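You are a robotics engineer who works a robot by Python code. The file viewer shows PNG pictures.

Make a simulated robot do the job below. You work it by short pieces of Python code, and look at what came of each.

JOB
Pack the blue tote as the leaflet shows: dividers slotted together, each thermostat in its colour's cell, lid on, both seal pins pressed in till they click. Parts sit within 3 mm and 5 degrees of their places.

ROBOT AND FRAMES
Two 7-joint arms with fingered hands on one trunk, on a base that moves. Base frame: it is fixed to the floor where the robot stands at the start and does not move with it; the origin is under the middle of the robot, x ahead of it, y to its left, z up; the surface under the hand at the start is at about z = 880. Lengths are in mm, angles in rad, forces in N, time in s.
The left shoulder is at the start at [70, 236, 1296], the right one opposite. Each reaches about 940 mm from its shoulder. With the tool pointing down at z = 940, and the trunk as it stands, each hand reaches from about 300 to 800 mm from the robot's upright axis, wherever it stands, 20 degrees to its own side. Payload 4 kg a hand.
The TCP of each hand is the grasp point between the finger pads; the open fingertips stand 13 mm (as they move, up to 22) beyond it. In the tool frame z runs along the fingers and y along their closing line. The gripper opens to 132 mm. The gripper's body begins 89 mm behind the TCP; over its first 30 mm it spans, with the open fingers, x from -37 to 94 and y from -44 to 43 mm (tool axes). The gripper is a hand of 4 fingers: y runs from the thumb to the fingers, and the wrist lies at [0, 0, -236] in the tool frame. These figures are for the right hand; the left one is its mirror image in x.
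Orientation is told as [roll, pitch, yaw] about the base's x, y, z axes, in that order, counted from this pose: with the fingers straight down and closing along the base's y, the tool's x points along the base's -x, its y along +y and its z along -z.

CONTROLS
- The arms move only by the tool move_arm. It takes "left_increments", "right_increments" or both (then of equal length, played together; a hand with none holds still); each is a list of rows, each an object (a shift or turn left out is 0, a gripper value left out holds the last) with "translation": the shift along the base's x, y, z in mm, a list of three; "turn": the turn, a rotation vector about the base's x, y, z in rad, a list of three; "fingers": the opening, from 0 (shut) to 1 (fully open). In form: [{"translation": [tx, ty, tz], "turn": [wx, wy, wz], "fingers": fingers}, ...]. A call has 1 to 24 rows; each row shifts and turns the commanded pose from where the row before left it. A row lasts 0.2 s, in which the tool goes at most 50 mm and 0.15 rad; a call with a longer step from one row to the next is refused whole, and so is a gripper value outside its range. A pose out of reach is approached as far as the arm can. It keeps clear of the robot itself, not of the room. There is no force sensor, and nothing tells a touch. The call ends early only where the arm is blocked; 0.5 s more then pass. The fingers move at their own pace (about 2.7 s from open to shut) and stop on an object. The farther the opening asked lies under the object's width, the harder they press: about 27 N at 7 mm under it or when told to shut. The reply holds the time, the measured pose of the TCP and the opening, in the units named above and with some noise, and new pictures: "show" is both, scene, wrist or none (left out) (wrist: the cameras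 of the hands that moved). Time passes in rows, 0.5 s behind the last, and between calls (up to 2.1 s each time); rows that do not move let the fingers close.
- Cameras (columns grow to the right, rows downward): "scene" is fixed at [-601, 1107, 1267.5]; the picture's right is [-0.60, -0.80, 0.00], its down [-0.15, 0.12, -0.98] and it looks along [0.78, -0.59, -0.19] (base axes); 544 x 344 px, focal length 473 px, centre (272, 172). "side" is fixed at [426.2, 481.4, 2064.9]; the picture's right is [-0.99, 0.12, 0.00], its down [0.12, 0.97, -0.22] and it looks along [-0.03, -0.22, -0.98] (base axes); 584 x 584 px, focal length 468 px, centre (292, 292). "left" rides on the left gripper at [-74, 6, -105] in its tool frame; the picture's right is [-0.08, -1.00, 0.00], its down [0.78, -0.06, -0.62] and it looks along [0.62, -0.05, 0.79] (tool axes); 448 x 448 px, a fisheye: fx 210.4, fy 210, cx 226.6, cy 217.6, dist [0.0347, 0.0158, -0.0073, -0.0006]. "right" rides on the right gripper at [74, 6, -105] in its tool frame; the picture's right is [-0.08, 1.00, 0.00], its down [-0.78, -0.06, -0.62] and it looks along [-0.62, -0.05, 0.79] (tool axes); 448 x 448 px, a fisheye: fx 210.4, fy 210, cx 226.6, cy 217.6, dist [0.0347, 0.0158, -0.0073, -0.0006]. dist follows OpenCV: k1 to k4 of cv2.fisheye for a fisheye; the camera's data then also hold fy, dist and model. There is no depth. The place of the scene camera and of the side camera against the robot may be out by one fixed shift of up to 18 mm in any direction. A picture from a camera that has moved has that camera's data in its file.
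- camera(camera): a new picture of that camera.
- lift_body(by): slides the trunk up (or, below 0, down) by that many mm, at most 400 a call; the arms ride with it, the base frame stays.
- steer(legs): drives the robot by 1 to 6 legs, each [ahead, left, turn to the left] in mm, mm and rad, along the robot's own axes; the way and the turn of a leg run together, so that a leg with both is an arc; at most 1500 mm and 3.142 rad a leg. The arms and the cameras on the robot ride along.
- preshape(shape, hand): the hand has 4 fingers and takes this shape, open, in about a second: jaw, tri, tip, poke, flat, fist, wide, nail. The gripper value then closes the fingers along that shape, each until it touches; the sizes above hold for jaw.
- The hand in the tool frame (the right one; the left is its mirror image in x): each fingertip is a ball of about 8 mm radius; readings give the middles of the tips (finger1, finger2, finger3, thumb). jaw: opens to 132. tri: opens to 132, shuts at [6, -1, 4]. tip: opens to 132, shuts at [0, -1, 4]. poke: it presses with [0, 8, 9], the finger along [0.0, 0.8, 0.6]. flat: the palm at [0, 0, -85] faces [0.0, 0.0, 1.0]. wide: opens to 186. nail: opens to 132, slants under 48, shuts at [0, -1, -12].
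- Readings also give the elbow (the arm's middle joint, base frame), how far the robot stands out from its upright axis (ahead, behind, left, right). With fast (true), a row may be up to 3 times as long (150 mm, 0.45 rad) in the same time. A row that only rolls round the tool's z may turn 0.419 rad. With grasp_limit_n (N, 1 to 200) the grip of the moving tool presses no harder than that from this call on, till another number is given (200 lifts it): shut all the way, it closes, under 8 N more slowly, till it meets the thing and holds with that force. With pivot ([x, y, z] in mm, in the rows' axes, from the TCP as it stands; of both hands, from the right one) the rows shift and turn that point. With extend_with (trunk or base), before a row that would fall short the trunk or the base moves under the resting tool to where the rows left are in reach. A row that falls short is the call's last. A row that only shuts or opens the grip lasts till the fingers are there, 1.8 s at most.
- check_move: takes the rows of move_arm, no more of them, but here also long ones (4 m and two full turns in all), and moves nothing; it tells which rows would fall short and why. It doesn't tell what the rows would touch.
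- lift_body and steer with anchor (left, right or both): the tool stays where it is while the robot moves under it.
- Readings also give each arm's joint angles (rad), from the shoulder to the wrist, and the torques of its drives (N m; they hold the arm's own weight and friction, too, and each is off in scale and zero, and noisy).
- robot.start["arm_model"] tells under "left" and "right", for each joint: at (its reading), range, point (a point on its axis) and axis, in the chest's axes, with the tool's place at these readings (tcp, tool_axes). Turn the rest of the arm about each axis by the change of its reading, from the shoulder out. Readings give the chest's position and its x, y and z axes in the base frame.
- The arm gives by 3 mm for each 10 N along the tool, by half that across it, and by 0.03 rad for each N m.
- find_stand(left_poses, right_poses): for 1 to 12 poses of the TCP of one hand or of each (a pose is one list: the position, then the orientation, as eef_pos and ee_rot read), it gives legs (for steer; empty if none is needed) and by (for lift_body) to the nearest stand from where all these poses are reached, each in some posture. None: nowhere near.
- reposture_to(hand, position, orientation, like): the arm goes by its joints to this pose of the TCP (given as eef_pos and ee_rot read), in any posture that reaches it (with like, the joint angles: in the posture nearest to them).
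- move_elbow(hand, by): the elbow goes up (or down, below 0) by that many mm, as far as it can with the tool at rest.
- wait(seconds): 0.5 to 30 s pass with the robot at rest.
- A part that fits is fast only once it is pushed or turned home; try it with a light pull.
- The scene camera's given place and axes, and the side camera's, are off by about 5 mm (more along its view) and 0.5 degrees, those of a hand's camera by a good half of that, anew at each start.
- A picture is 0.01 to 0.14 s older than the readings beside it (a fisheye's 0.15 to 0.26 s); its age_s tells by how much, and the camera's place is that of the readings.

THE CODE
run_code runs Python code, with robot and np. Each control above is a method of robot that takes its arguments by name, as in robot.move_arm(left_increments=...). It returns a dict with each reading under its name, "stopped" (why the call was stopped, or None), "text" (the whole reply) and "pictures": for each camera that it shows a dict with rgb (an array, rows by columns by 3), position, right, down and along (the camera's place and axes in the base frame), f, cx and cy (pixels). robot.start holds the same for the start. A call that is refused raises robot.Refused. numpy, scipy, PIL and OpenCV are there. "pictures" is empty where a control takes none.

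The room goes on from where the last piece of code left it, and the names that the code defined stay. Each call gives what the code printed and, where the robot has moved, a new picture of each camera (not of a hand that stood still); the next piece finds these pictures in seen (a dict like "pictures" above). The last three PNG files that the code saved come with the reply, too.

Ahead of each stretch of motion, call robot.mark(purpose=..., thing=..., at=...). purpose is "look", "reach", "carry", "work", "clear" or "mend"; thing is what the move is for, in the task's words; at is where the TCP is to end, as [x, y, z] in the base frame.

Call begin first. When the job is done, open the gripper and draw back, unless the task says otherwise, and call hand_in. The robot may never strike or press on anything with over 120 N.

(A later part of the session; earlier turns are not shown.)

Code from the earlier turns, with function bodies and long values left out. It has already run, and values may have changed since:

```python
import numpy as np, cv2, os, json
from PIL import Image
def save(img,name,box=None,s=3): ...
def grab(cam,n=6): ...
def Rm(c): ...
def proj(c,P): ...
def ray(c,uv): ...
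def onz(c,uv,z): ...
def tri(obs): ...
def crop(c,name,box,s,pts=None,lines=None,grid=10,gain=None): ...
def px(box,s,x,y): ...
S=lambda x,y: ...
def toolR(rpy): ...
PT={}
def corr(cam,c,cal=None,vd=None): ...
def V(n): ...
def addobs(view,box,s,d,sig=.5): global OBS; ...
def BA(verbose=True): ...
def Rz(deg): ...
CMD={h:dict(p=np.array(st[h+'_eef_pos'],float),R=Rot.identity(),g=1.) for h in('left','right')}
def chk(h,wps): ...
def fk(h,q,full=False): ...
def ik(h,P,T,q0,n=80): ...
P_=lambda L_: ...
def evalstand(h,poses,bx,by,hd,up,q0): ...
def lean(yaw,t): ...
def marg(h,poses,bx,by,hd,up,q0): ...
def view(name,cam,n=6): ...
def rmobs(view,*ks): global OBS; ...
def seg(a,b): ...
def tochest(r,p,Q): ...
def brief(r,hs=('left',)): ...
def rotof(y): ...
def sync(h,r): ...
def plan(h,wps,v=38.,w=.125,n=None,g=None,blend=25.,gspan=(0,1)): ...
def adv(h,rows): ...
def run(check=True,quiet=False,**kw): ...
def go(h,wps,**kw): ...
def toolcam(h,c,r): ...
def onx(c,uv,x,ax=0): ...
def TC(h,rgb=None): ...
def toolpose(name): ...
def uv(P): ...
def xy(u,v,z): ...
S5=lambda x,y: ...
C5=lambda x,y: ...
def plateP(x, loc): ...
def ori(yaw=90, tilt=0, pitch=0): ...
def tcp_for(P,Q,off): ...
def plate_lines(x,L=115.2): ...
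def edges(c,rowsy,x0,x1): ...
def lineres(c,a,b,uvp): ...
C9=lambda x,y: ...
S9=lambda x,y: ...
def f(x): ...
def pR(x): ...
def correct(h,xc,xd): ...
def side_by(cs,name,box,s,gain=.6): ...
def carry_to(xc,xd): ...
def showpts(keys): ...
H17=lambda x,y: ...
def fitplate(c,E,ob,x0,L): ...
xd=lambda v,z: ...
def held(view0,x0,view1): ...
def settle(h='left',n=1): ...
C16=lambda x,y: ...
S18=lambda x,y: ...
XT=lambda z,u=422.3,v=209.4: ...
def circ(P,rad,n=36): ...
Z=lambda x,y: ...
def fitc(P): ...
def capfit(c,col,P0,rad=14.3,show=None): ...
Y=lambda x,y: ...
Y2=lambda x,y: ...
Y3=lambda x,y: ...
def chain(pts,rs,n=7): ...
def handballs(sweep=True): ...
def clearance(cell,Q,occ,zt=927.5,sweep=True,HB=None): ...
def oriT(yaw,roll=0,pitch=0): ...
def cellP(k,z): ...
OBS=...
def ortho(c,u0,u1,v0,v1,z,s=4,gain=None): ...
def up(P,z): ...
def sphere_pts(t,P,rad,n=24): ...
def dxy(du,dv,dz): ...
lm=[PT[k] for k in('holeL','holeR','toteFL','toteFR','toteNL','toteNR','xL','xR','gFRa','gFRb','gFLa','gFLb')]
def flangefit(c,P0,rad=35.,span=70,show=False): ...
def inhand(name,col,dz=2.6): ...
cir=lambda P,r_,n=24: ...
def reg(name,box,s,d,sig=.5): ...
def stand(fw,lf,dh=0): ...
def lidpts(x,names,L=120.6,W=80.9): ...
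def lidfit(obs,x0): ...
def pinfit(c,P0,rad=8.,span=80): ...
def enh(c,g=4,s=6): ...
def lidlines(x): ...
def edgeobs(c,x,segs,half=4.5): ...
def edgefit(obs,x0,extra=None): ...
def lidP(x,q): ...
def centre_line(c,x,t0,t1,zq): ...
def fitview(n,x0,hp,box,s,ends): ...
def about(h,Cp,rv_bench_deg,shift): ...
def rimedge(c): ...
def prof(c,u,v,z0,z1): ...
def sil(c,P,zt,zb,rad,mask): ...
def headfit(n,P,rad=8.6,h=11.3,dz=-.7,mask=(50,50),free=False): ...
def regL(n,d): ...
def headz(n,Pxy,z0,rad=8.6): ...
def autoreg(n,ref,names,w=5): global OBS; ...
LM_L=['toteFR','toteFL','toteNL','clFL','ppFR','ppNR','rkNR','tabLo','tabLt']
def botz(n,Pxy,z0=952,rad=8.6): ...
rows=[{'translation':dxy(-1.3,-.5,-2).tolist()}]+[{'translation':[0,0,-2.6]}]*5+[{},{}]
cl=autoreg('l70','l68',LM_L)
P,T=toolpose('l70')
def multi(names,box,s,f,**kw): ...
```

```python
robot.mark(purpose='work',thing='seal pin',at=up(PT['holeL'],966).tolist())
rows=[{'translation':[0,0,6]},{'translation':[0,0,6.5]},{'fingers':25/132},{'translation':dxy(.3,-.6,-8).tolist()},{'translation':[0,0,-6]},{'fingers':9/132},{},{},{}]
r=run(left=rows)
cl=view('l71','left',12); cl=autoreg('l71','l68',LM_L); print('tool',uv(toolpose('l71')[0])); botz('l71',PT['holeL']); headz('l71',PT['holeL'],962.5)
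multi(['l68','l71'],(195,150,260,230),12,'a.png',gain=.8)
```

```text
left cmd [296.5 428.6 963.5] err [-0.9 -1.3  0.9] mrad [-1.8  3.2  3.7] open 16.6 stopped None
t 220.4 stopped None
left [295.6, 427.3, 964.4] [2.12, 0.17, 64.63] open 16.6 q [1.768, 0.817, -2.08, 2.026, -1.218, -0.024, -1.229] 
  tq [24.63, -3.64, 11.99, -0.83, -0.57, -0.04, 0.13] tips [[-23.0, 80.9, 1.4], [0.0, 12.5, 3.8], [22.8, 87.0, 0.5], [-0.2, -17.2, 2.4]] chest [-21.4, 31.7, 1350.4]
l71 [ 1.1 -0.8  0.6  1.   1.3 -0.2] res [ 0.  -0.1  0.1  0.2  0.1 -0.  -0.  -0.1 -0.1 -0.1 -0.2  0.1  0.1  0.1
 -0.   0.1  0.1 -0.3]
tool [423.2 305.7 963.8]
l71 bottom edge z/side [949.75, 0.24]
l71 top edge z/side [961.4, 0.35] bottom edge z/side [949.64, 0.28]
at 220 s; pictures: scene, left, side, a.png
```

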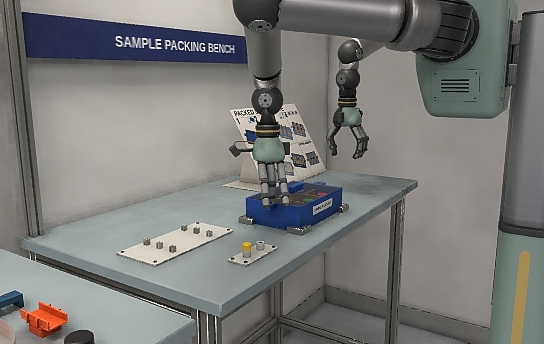

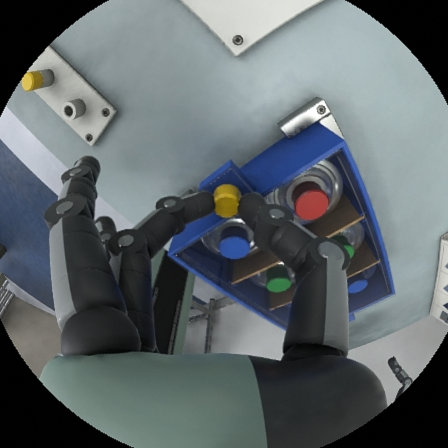

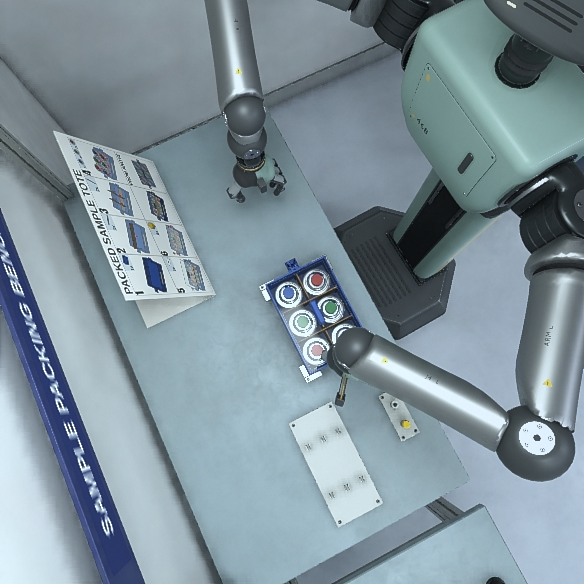

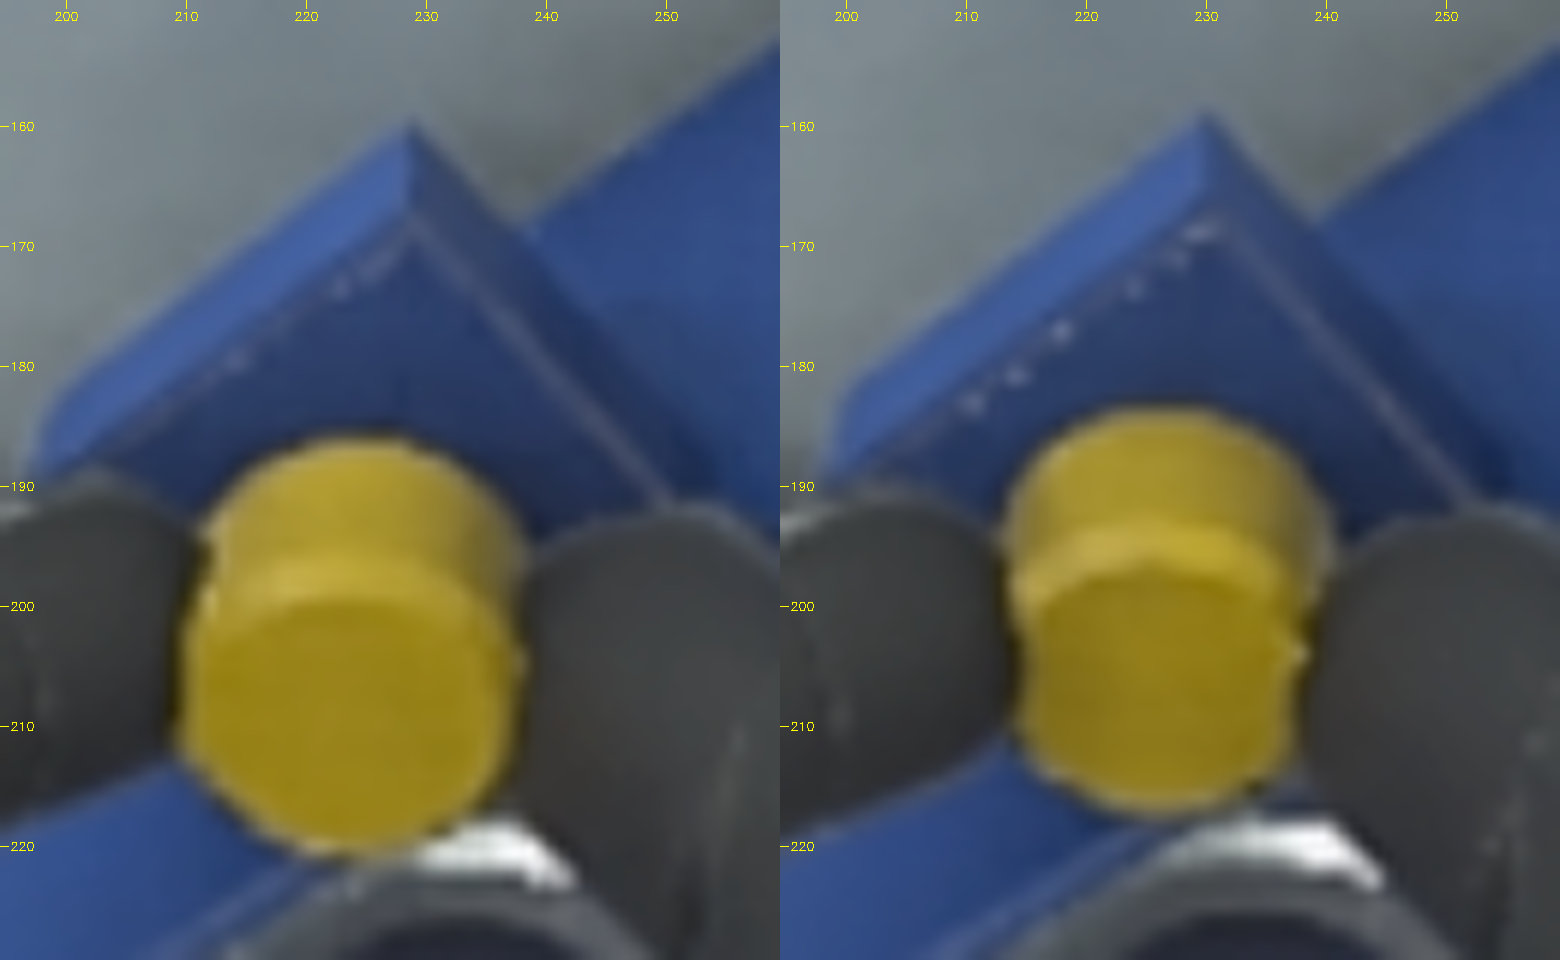

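```python
r=run(left=[{'translation':[0,0,1.3]},{'translation':[0,0,1.4]},{},{}])
cl=view('l72','left',12); cl=autoreg('l72','l68',LM_L); print('tool',uv(toolpose('l72')[0])); headz('l72',PT['holeL'],962.5)
multi(['l71','l72'],(195,150,260,230),12,'a.png',gain=.8)
```

```text
left cmd [296.5 428.6 966.2] err [-0.4  0.5 -2.1] mrad [0.9 4.1 4.7] open 15.2 stopped None
t 221.4 stopped None
left [296.1, 429.1, 964.1] [2.23, 0.06, 64.69] open 15.2 q [1.772, 0.819, -2.079, 2.03, -1.222, -0.021, -1.227] 
  tq [27.3, -3.9, 14.53, -1.06, -0.53, -0.02, 0.14] tips [[-23.4, 77.4, 2.7], [-0.3, 13.4, 5.0], [22.8, 87.0, 0.5], [-0.2, -17.2, 2.4]] chest [-21.2, 32.1, 1350.4]
l72 [ 1.  -0.8 -0.4 -0.1  2.8 -0.9] res [-0.1  0.5  0.1  0.3  0.5 -0.2 -0.4 -0.  -0.3 -0.  -0.4  0.  -0.3  0.2
  0.2 -0.2  0.5 -0.2]
tool [423.  306.1 964.8]
l72 top edge z/side [961.53, 0.14] bottom edge z/side [949.62, 0.01]
at 221 s; pictures: scene, side, a.png
```

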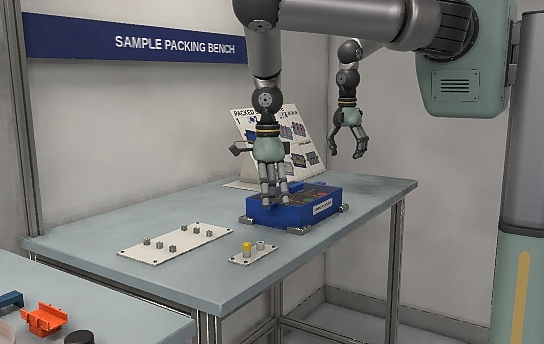

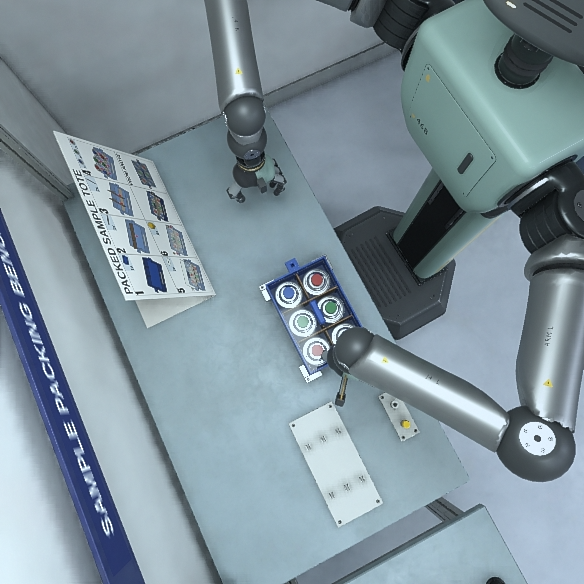

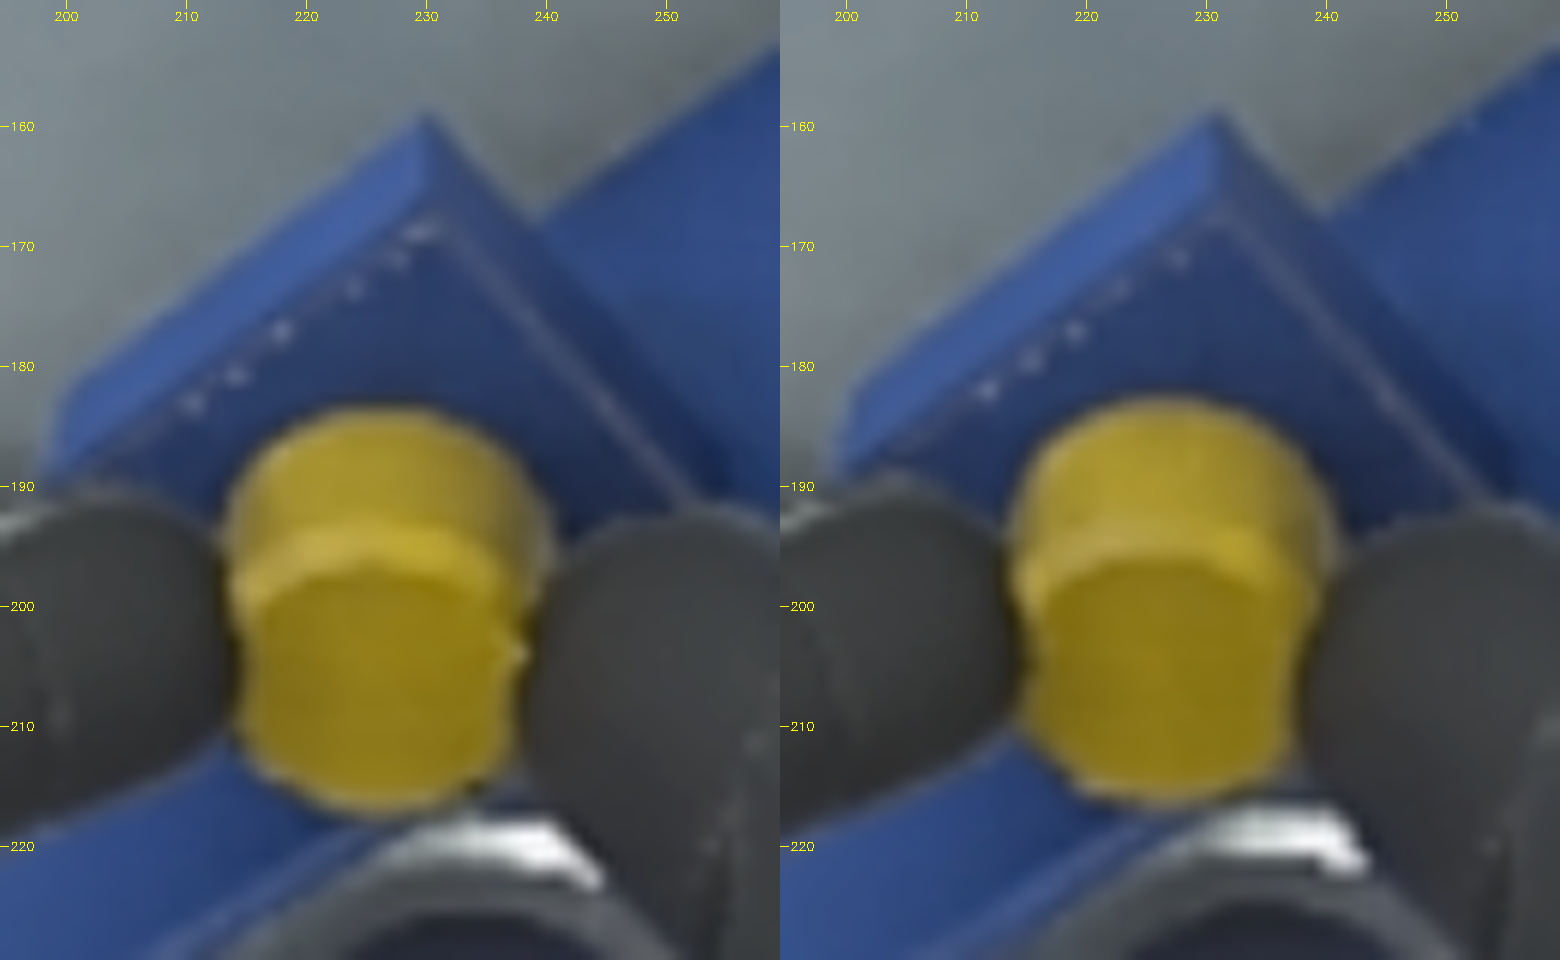

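```python
robot.mark(purpose='clear',thing='seal pin',at=up(PT['holeL'],985).tolist())
r=run(left=[{'translation':[0,0,-1.5]},{'fingers':28/132}],quiet=True)
QP=oriT(90,2); PB2=xy(353.2,495.2,0)
robot.mark(purpose='reach',thing='seal pin',at=up(PB2,944).tolist())
p0=CMD['left']['p']
rows=[{'translation':[0,0,7]}]; CMD['left']['p']=p0+[0,0,7]
rows+=plan('left',[(up(p0,990),),(up(PB2,975),QP),(up(PB2,944),QP)],v=32,w=.12,blend=16,g=33/132); CMD['left']['p']=p0
r=run(left=rows+[{},{}])
cl=view('l73','left',12); P,T=toolpose('l73'); print('tool',uv(P))
H=headfit('l73',up(PT['pinB'],916.2)); headz('l73',xy(352.8,494.2,0),916)
crop(cl,'a.png',(150,100,310,240),6,pts=[PT[k] for k in('ppFL','ppNL','ppFR','ppNR','pinB')])
```

```text
left cmd [296.5 428.6 964.7] err [-0.7  0.9 -0.3] mrad [-1.8  0.9  4.7] open 28.3 stopped None
left cmd [168.5 584.5 944. ] err [-1.2 -1.  -1.7] mrad [-0.1  3.3 -6.7] open 32.8 stopped None
t 225.9 stopped None
left [167.3, 583.5, 942.3] [2.18, -0.06, 109.03] open 32.8 q [1.806, 1.377, -2.143, 1.983, -1.271, -0.075, -1.042] 
  tq [16.27, -5.32, 12.61, -0.41, -0.3, -0.08, 0.17] tips [[-22.8, 101.8, -12.2], [0.1, 25.5, 5.1], [22.3, 101.4, -11.9], [0.3, -26.2, 3.9]] chest [-22.4, 31.2, 1349.4]
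tool [352.9 495.6 945.6]
l73 [352.3 494.  917.8] r 8.6 rms 0.05 -tool [ -0.6  -1.6 -27.8]
l73 top edge z/side [917.45, -0.6] bottom edge z/side [906.22, -0.55]
at 226 s; pictures: scene, left, side, a.png
```

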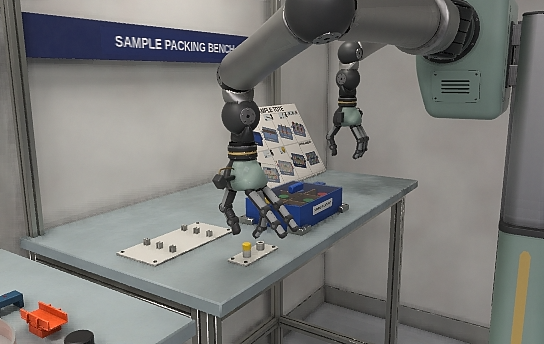

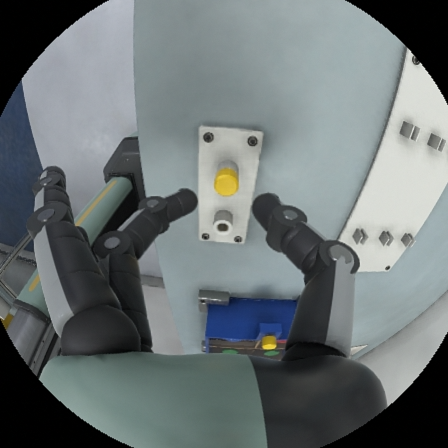

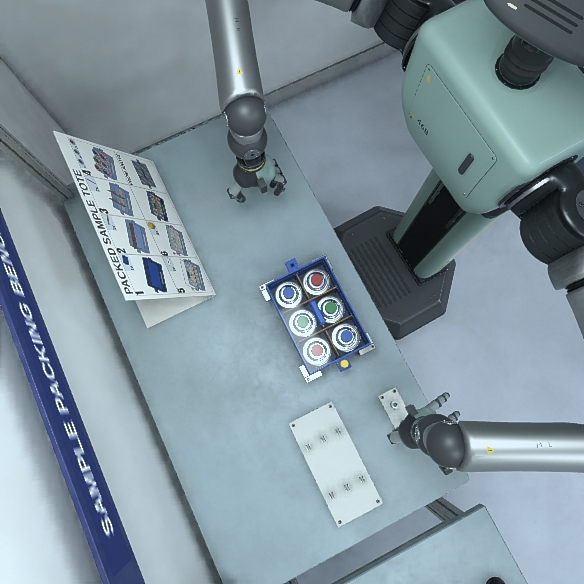

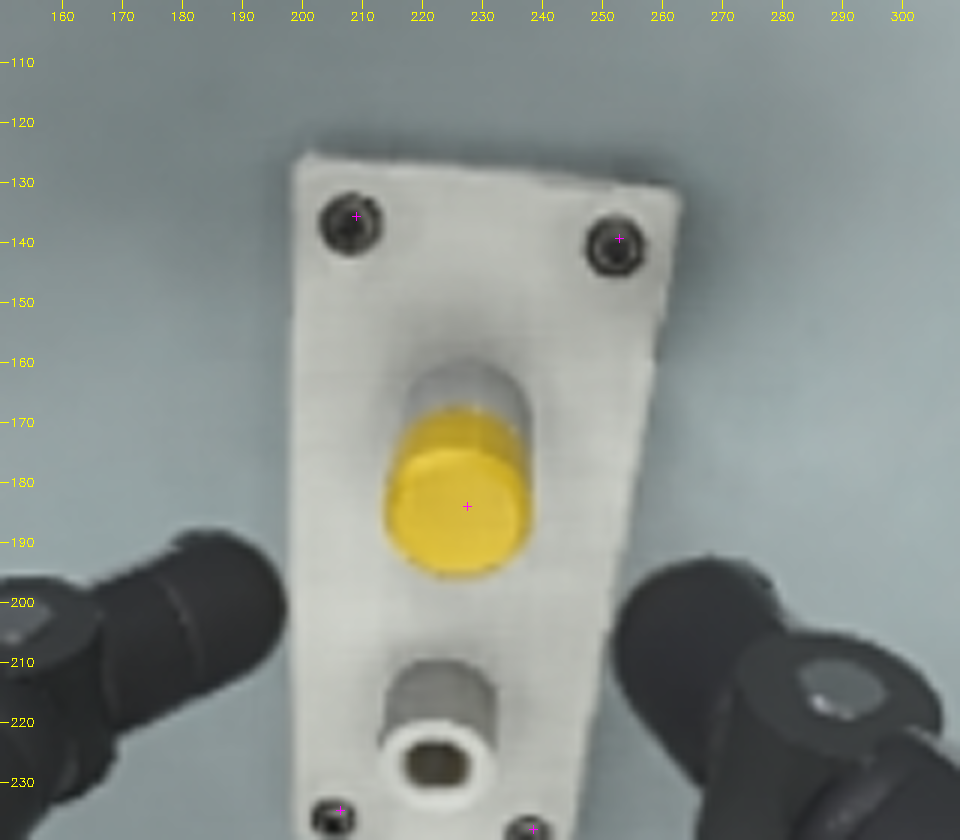

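```python
reg('l73',(150,100,310,240),6,{'ppNL':(350,224),'ppFL':(616,246),'ppNR':(333,819),'ppFR':(529,835)})
P,T=toolpose('l73'); print('tool',uv(P)); headz('l73',xy(352.9,494.1,0),916)
# pin axis wanted at tool x=+1.4, y=0
d=xy(352.9,494.1,0)-(P+T@[1.4,0,0]); d[2]=916.0-P[2]; print(uv(d)); assert abs(d[0])<3 and abs(d[1])<3 and -31.5<d[2]<-26
pl=CMD['left']['p']+d*[.8,.8,1]
robot.mark(purpose='reach',thing='seal pin',at=pl.tolist())
r=run(left=plan('left',[(pl,)],n=4,g=27/132)+[{},{'fingers':9/132},{},{},{}],grasp_limit_n=14)
cl=view('l74','left',12); cl=autoreg('l74','l73',['ppFL','ppNL','rkNR']); P,T=toolpose('l74'); print('tool',uv(P)); headz('l74',xy(352.9,494.1,0),916)
multi(['l62','l74'],(195,160,260,240),12,'a.png',gain=.8)
```

```text
l73 [ 0.2  0.8 -1.   1.1 -0.2  0.9] res [ 0.1 -0.  -0.3 -0.1  0.4 -0.2 -0.1  0.2]
tool [353.4 496.3 944.5]
l73 top edge z/side [915.12, -0.25] bottom edge z/side [903.53, -0.22]
[ -0.5  -0.8 -28.5]
left cmd [168.3 583.7 915.5] err [-0.5 -0.4  0. ] mrad [-0.7  5.1 -6.7] open 15.6 stopped None
t 228.7 stopped None
left [167.8, 583.3, 915.5] [2.29, -0.06, 109.03] open 15.6 q [1.733, 1.349, -2.162, 1.946, -1.185, -0.105, -1.058] 
  tq [16.14, -4.97, 12.35, -0.55, -0.27, -0.02, 0.13] tips [[-23.2, 86.3, 0.1], [0.6, 13.3, 5.3], [23.4, 87.6, -0.9], [0.8, -16.7, 2.7]] chest [-22.2, 31.3, 1349.4]
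skip rkNR (np.float64(0.718671792551988), np.float64(5.5), np.float64(-3.0))
l74 [-0.2 -1.3 -0.3 -0.8  0.2  0.1] res [-0.2 -0.1  0.1  0.1]
tool [352.6 495.7 916.4]
l74 top edge z/side [916.09, 0.39] bottom edge z/side [904.06, 0.3]
at 229 s; pictures: scene, left, side, a.png
```

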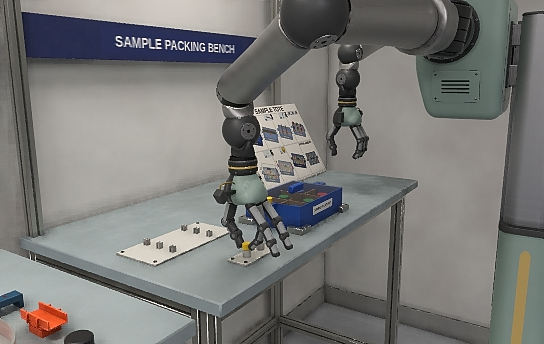

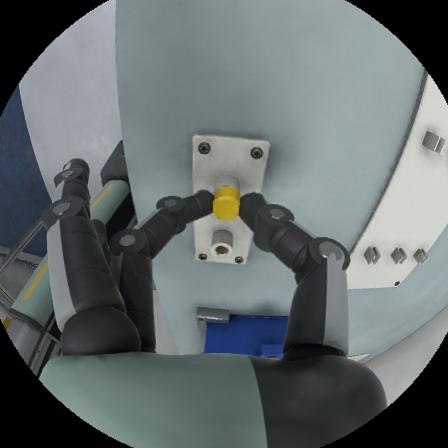

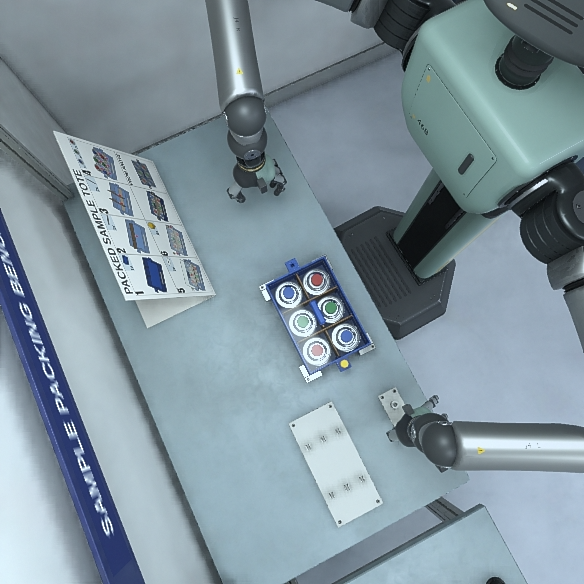

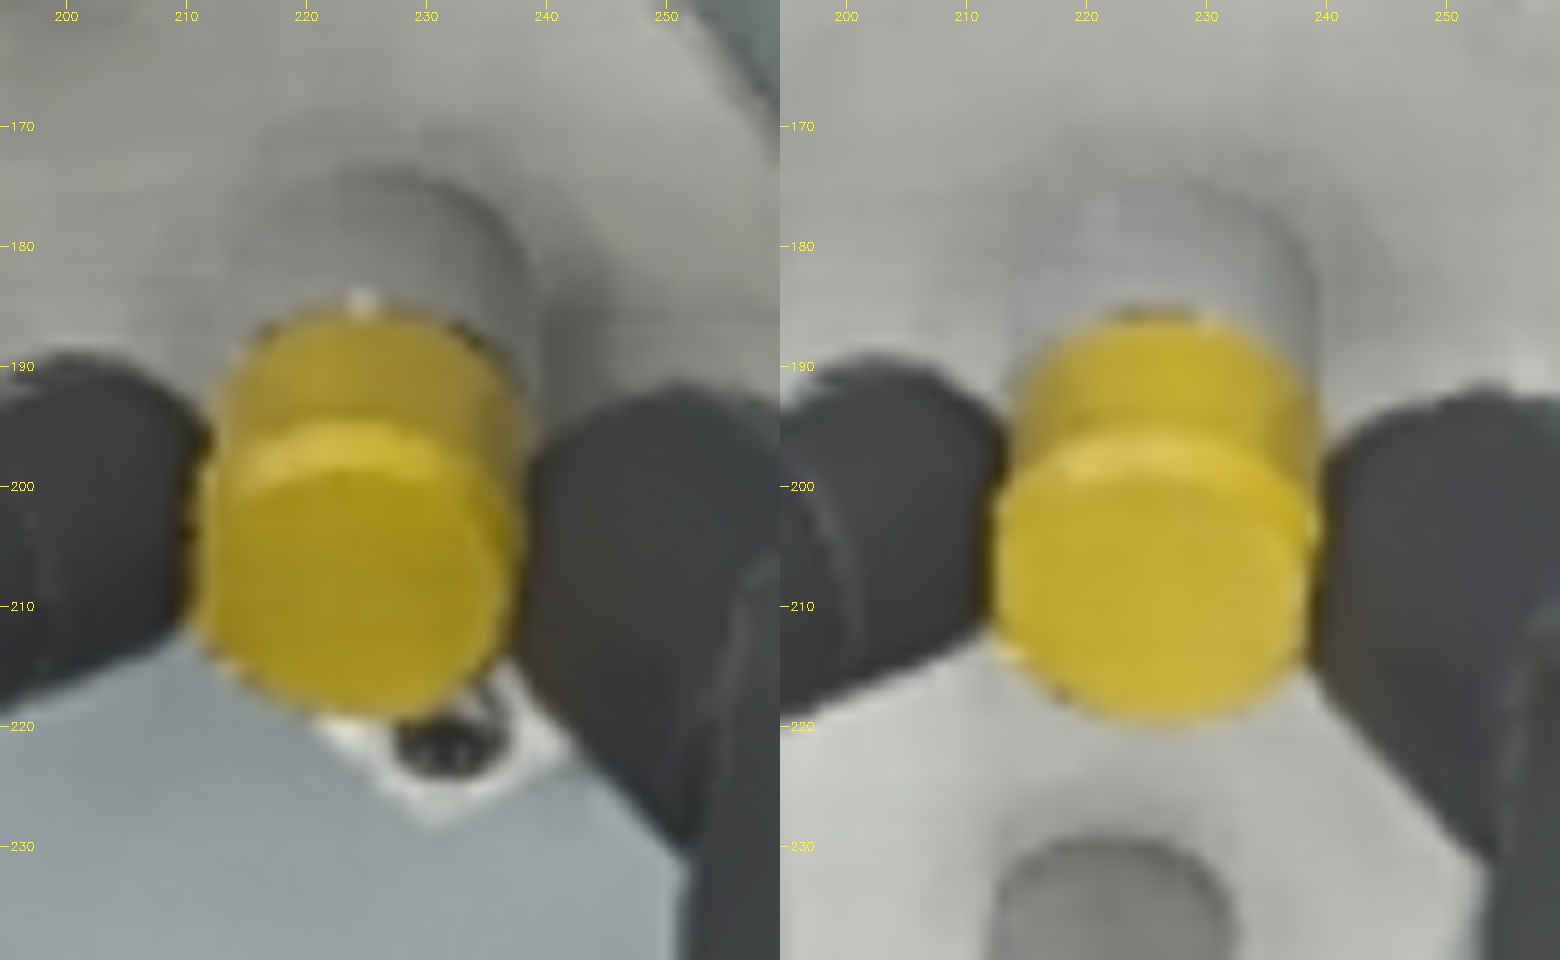

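```python
QR=oriT(135,2); tgt=up(PT['holeR'],987)+dxy(-1.3,.9,0)
robot.mark(purpose='carry',thing='seal pin',at=up(tgt,965).tolist())
p0=CMD['left']['p']
rows=[{'translation':[0,0,2]},{'translation':[0,0,6]},{'translation':[0,0,8]},{'translation':[0,0,10]}]; CMD['left']['p']=p0+[0,0,26]
rows+=plan('left',[(up(p0,962),),(xy(372,370,1008),oriT(102,2)),(xy(412,80,1008),oriT(132,2)),(up(tgt,1002),QR),(tgt,)],v=38,blend=16); CMD['left']['p']=p0
print(len(rows))
r=run(left=rows+[{},{}])
cl=view('l75','left',12); cr=view('r75','right',12)
print(uv(toolpose('l75')[0]))
crop(cl,'a.png',(60,20,400,340),4,pts=lm,grid=20)
crop(cl,'b.png',(185,150,270,235),12,pts=lm,gain=.8)
crop(cr,'c.png',(205,265,275,335),14,gain=.8)
```

```text
19
left cmd [385.7 174.2 987. ] err [-2.1  0.8 -0.5] mrad [-2.9  5.8 -3.1] open 14.5 stopped None
t 233.6 stopped None
left [383.6, 175.0, 986.5] [2.29, -0.23, 154.24] open 14.5 q [1.71, 0.152, -1.881, 1.81, -1.232, 0.094, 0.815] 
  tq [26.87, -1.44, 13.58, -1.19, -0.06, 0.0, 0.17] tips [[-23.3, 78.7, 4.2], [0.6, 13.3, 5.3], [22.1, 78.2, 3.5], [0.8, -16.7, 2.7]] chest [-19.9, 29.9, 1349.3]
[421.7  37.9 987.9]
at 234 s; pictures: scene, left, side, a.png, b.png, c.png
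```

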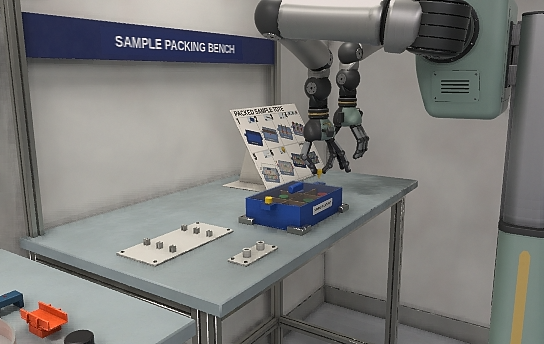

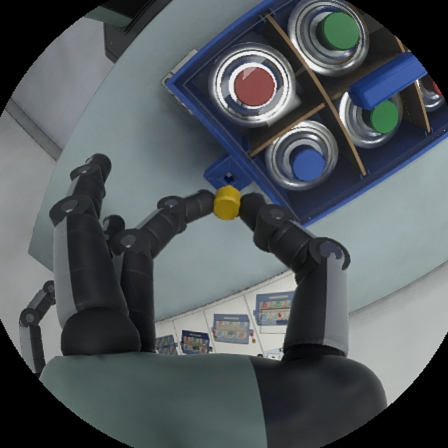

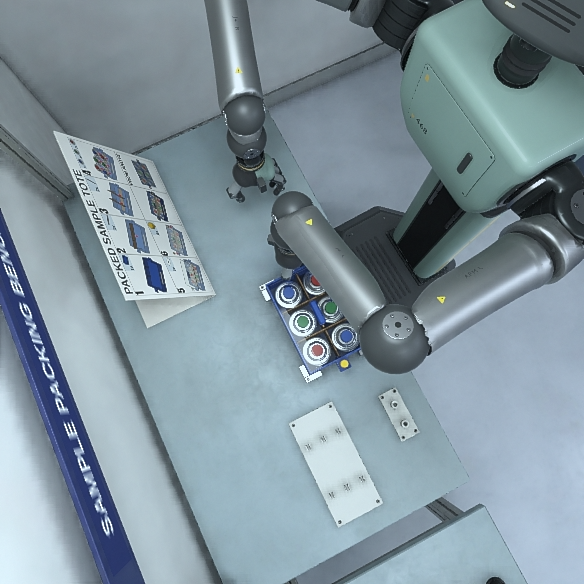

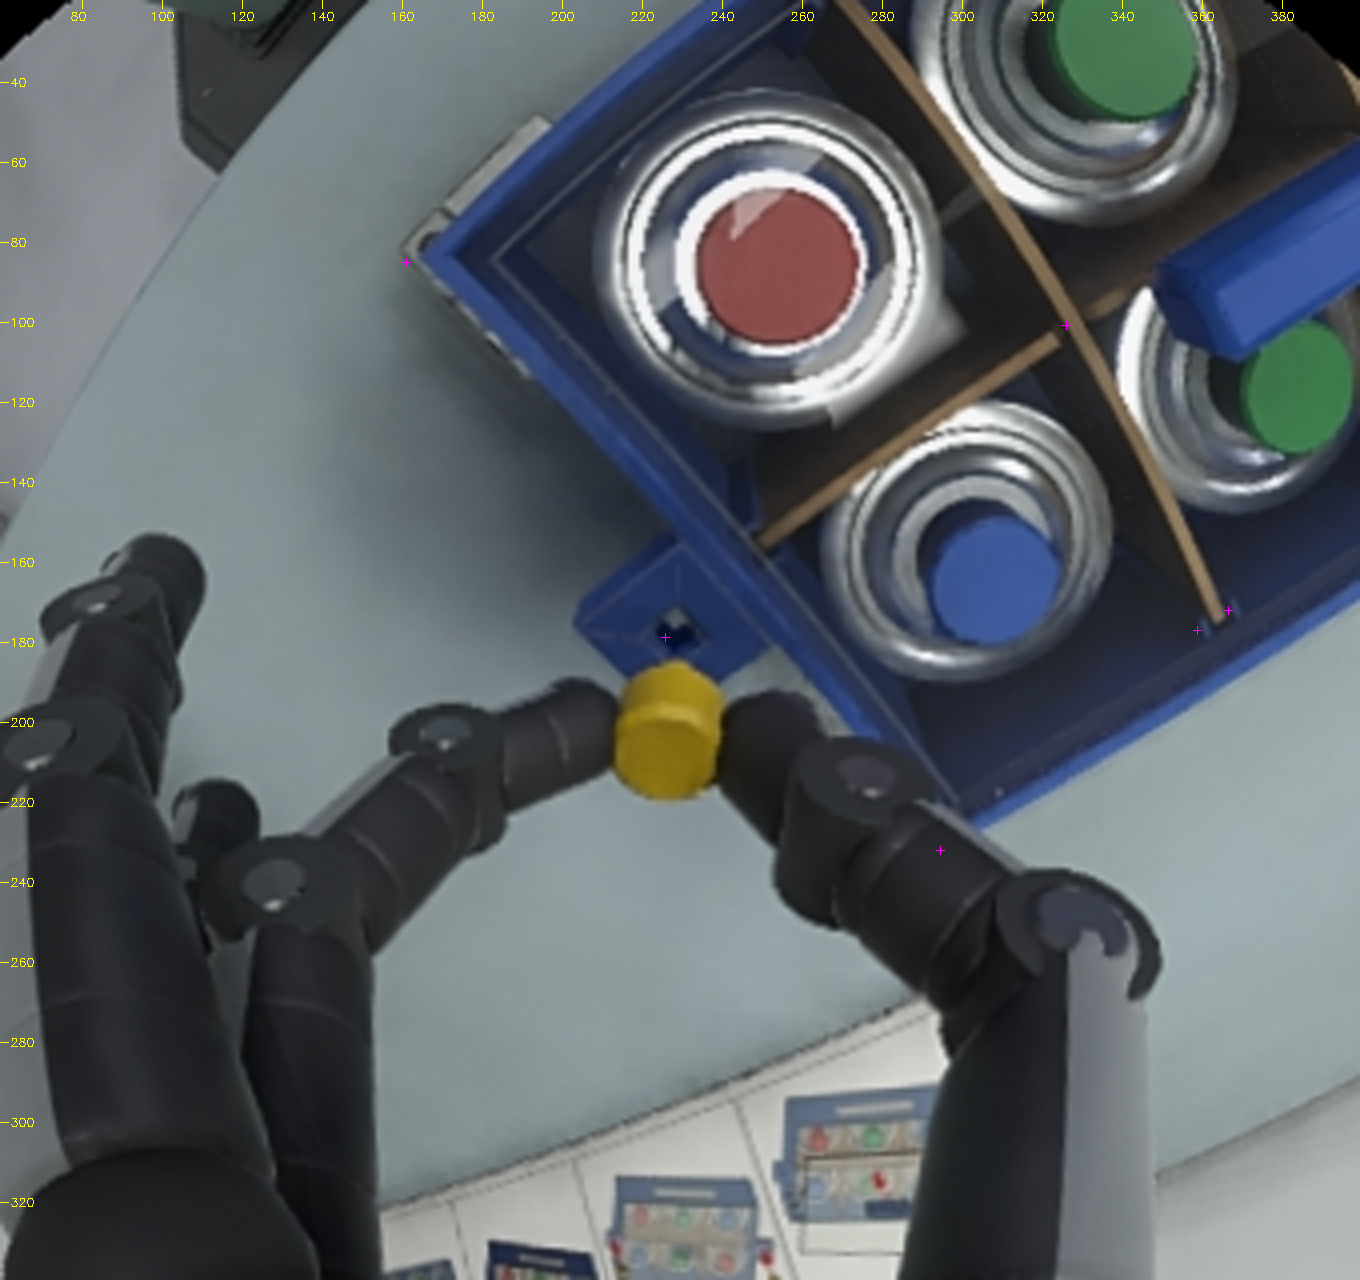

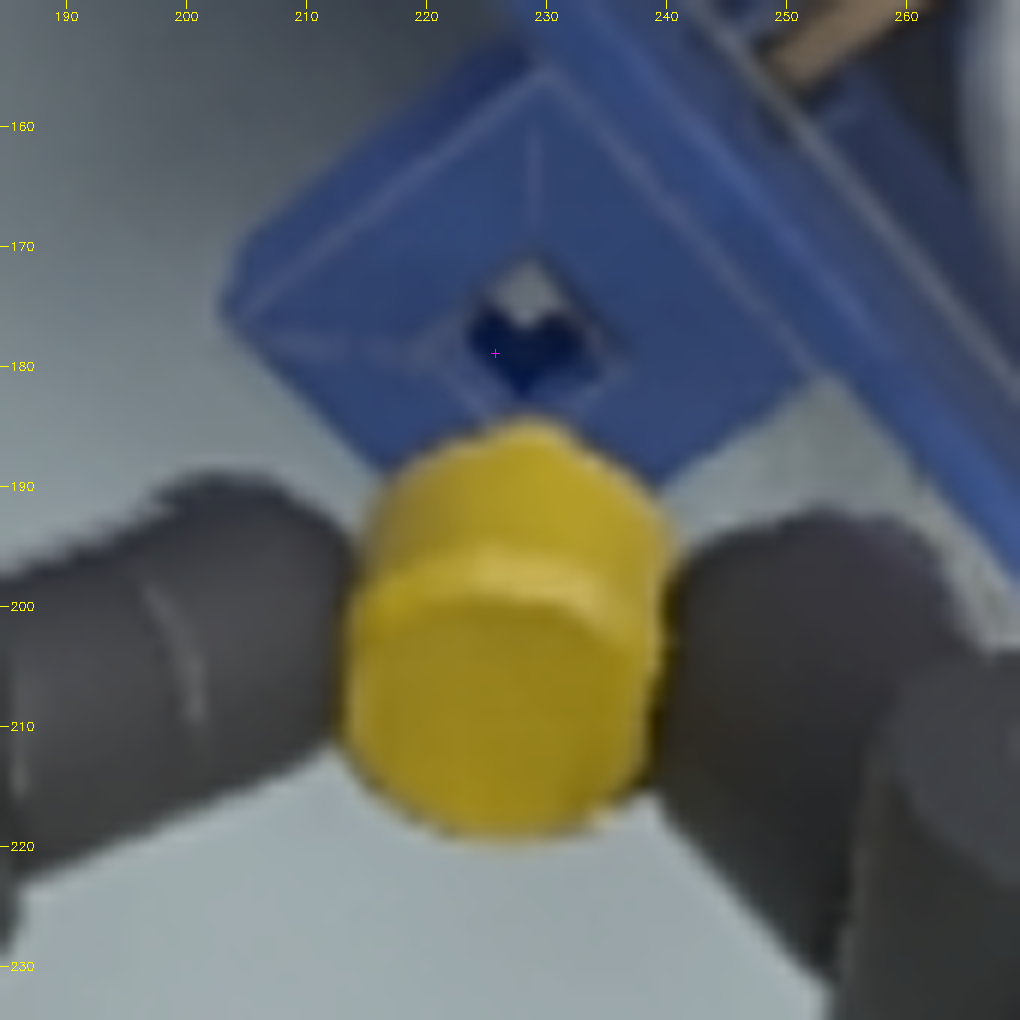

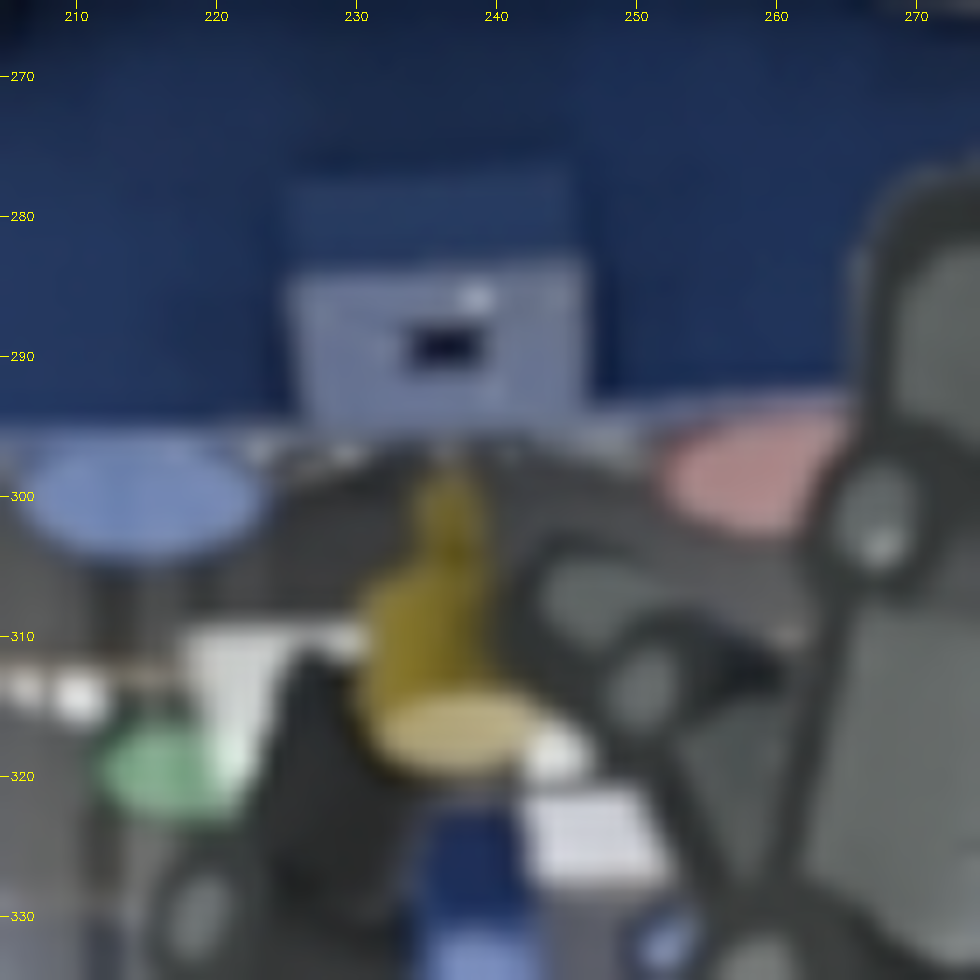

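```python
addobs('l75',(185,150,270,235),12,{'holeR':(530,339,.3)})
PT['capNM']=xy(384.5,169.6,931.3); PT['capNR']=xy(383.3,91.6,931.3); PT['capFM']=xy(461.3,169.8,931.3); PT['capFR']=xy(460.8,90.7,931.3)
cl=V('l75')
for k,col in(('NR','r'),('FR','b')):
    Pn=capfit(cl,col,PT['cap'+k],14.7); OBS.append(('l75','cap'+k,proj(cl,Pn),.5))
reg('l75',(60,20,400,340),4,{'toteNR':(418,260),'xR':(1076,323)})
cl=V('l75'); P,T=toolpose('l75'); print('tool',uv(P))
a=(PT['holeR']-cl['position'])*[1,1,0]; a/=np.linalg.norm(a)
tipray=px((185,150,270,235),12,530,415)
print('tip',uv(onz(cl,tipray,P[2]-25.7)+2*a),'axis by head',uv(P+T@[1.6,-.9,0]),'hole',uv(PT['holeR']))
headz('l75',PT['holeR'],988)
cr=V('r75'); reg('r75',(205,265,275,335),14,{'holeR':(446,349)}); cr=V('r75')
print([uv(onz(cr,px((205,265,275,335),14,*p),z)).round(1).tolist() for p,z in(((451,470),P[2]-25.7),((462,732),P[2]+.3))])
```

```text
cap [383.8  93.7 931.3] n 21 rms 0.1 free fit [383.9  93.7  14.6]
cap [460.9  91.7 931.3] n 21 rms 0.2 free fit [460.5  91.7  15. ]
l75 [-0.3 -1.8  0.8 -1.3 -0.7 -1. ] res [-0.4  0.2 -0.   0.5  1.  -0.3  0.1 -0.5 -0.3  0.1]
tool [420.8  36.1 988.8]
tip [422.3  36.4 963.1] axis by head [422.6  35.6 988.8] hole [422.9  35.1 946.9]
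l75 top edge z/side [987.46, 0.3] bottom edge z/side [974.8, 0.38]
r75 [ 0.8  0.4  0.2  0.6 -0.6 -1.1] res [-0.2  0.1]
[[422.7, 31.7, 963.1], [422.8, 36.7, 989.1]]
at 234 s; pictures: none, as the robot has not moved
```

```python
robot.mark(purpose='work',thing='seal pin',at=up(PT['holeR'],964).tolist())
rows=[{'translation':dxy(.3,-.7,-4).tolist()},{'translation':[0,0,-6]},{'translation':[0,0,-4]},{'translation':[0,0,-4]},{'translation':[0,0,-4]},{'translation':[0,0,-3]},{},{}]
r=run(left=rows)
PT['tabRa']=xy(408.9,21.1,947.2); PT['tabRb']=xy(408.9,21.1,936); PT['tabRc']=xy(408.9,49.1,947.2)
LM_R=['toteNR','xR','capNR','capFR','capFM','tabRa','tabRc']
cl=view('l76','left',12); cr=view('r76','right',12)
cl=autoreg('l76','l75',LM_R,7); print('tool',uv(toolpose('l76')[0])); headz('l76',PT['holeR'],965)
multi(['l75','l76'],(195,150,260,230),12,'a.png',gain=.8)
multi(['r75','r76'],(215,270,265,325),16,'b.png',gain=.8)
```

```text
left cmd [386.2 173.6 962. ] err [-0.4 -0.9  3.5] mrad [-3.7  4.  -3.1] open 14.7 stopped None
t 235.3 stopped None
left [385.8, 172.7, 965.5] [2.29, -0.11, 154.24] open 14.7 q [1.681, 0.136, -1.923, 1.782, -1.192, 0.065, 0.799] 
  tq [23.85, -1.75, 9.74, -1.32, -0.34, -0.03, 0.08] tips [[-23.3, 78.7, 4.2], [0.6, 13.3, 5.3], [22.1, 78.2, 3.5], [0.2, -15.7, 2.2]] chest [-21.2, 28.6, 1347.7]
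skip capNR (np.float64(0.6542193555876721), np.float64(-1.4000000000000001), np.float64(2.6999999999999997))
skip tabRa (np.float64(0.6562661203250624), np.float64(-5.5), np.float64(-5.5))
l76 [-1.2  0.4  1.7 -7.2 -0.2 -0.5] res [-0.3 -0.9  0.3  1.9  1.4  0.5 -3.9 -2.5 -0.1  0.3]
tool [420.3  36.2 967.4]
l76 top edge z/side [966.31, -0.6] bottom edge z/side [954.06, -0.41]
at 235 s; pictures: scene, left, side, a.png, b.png
```

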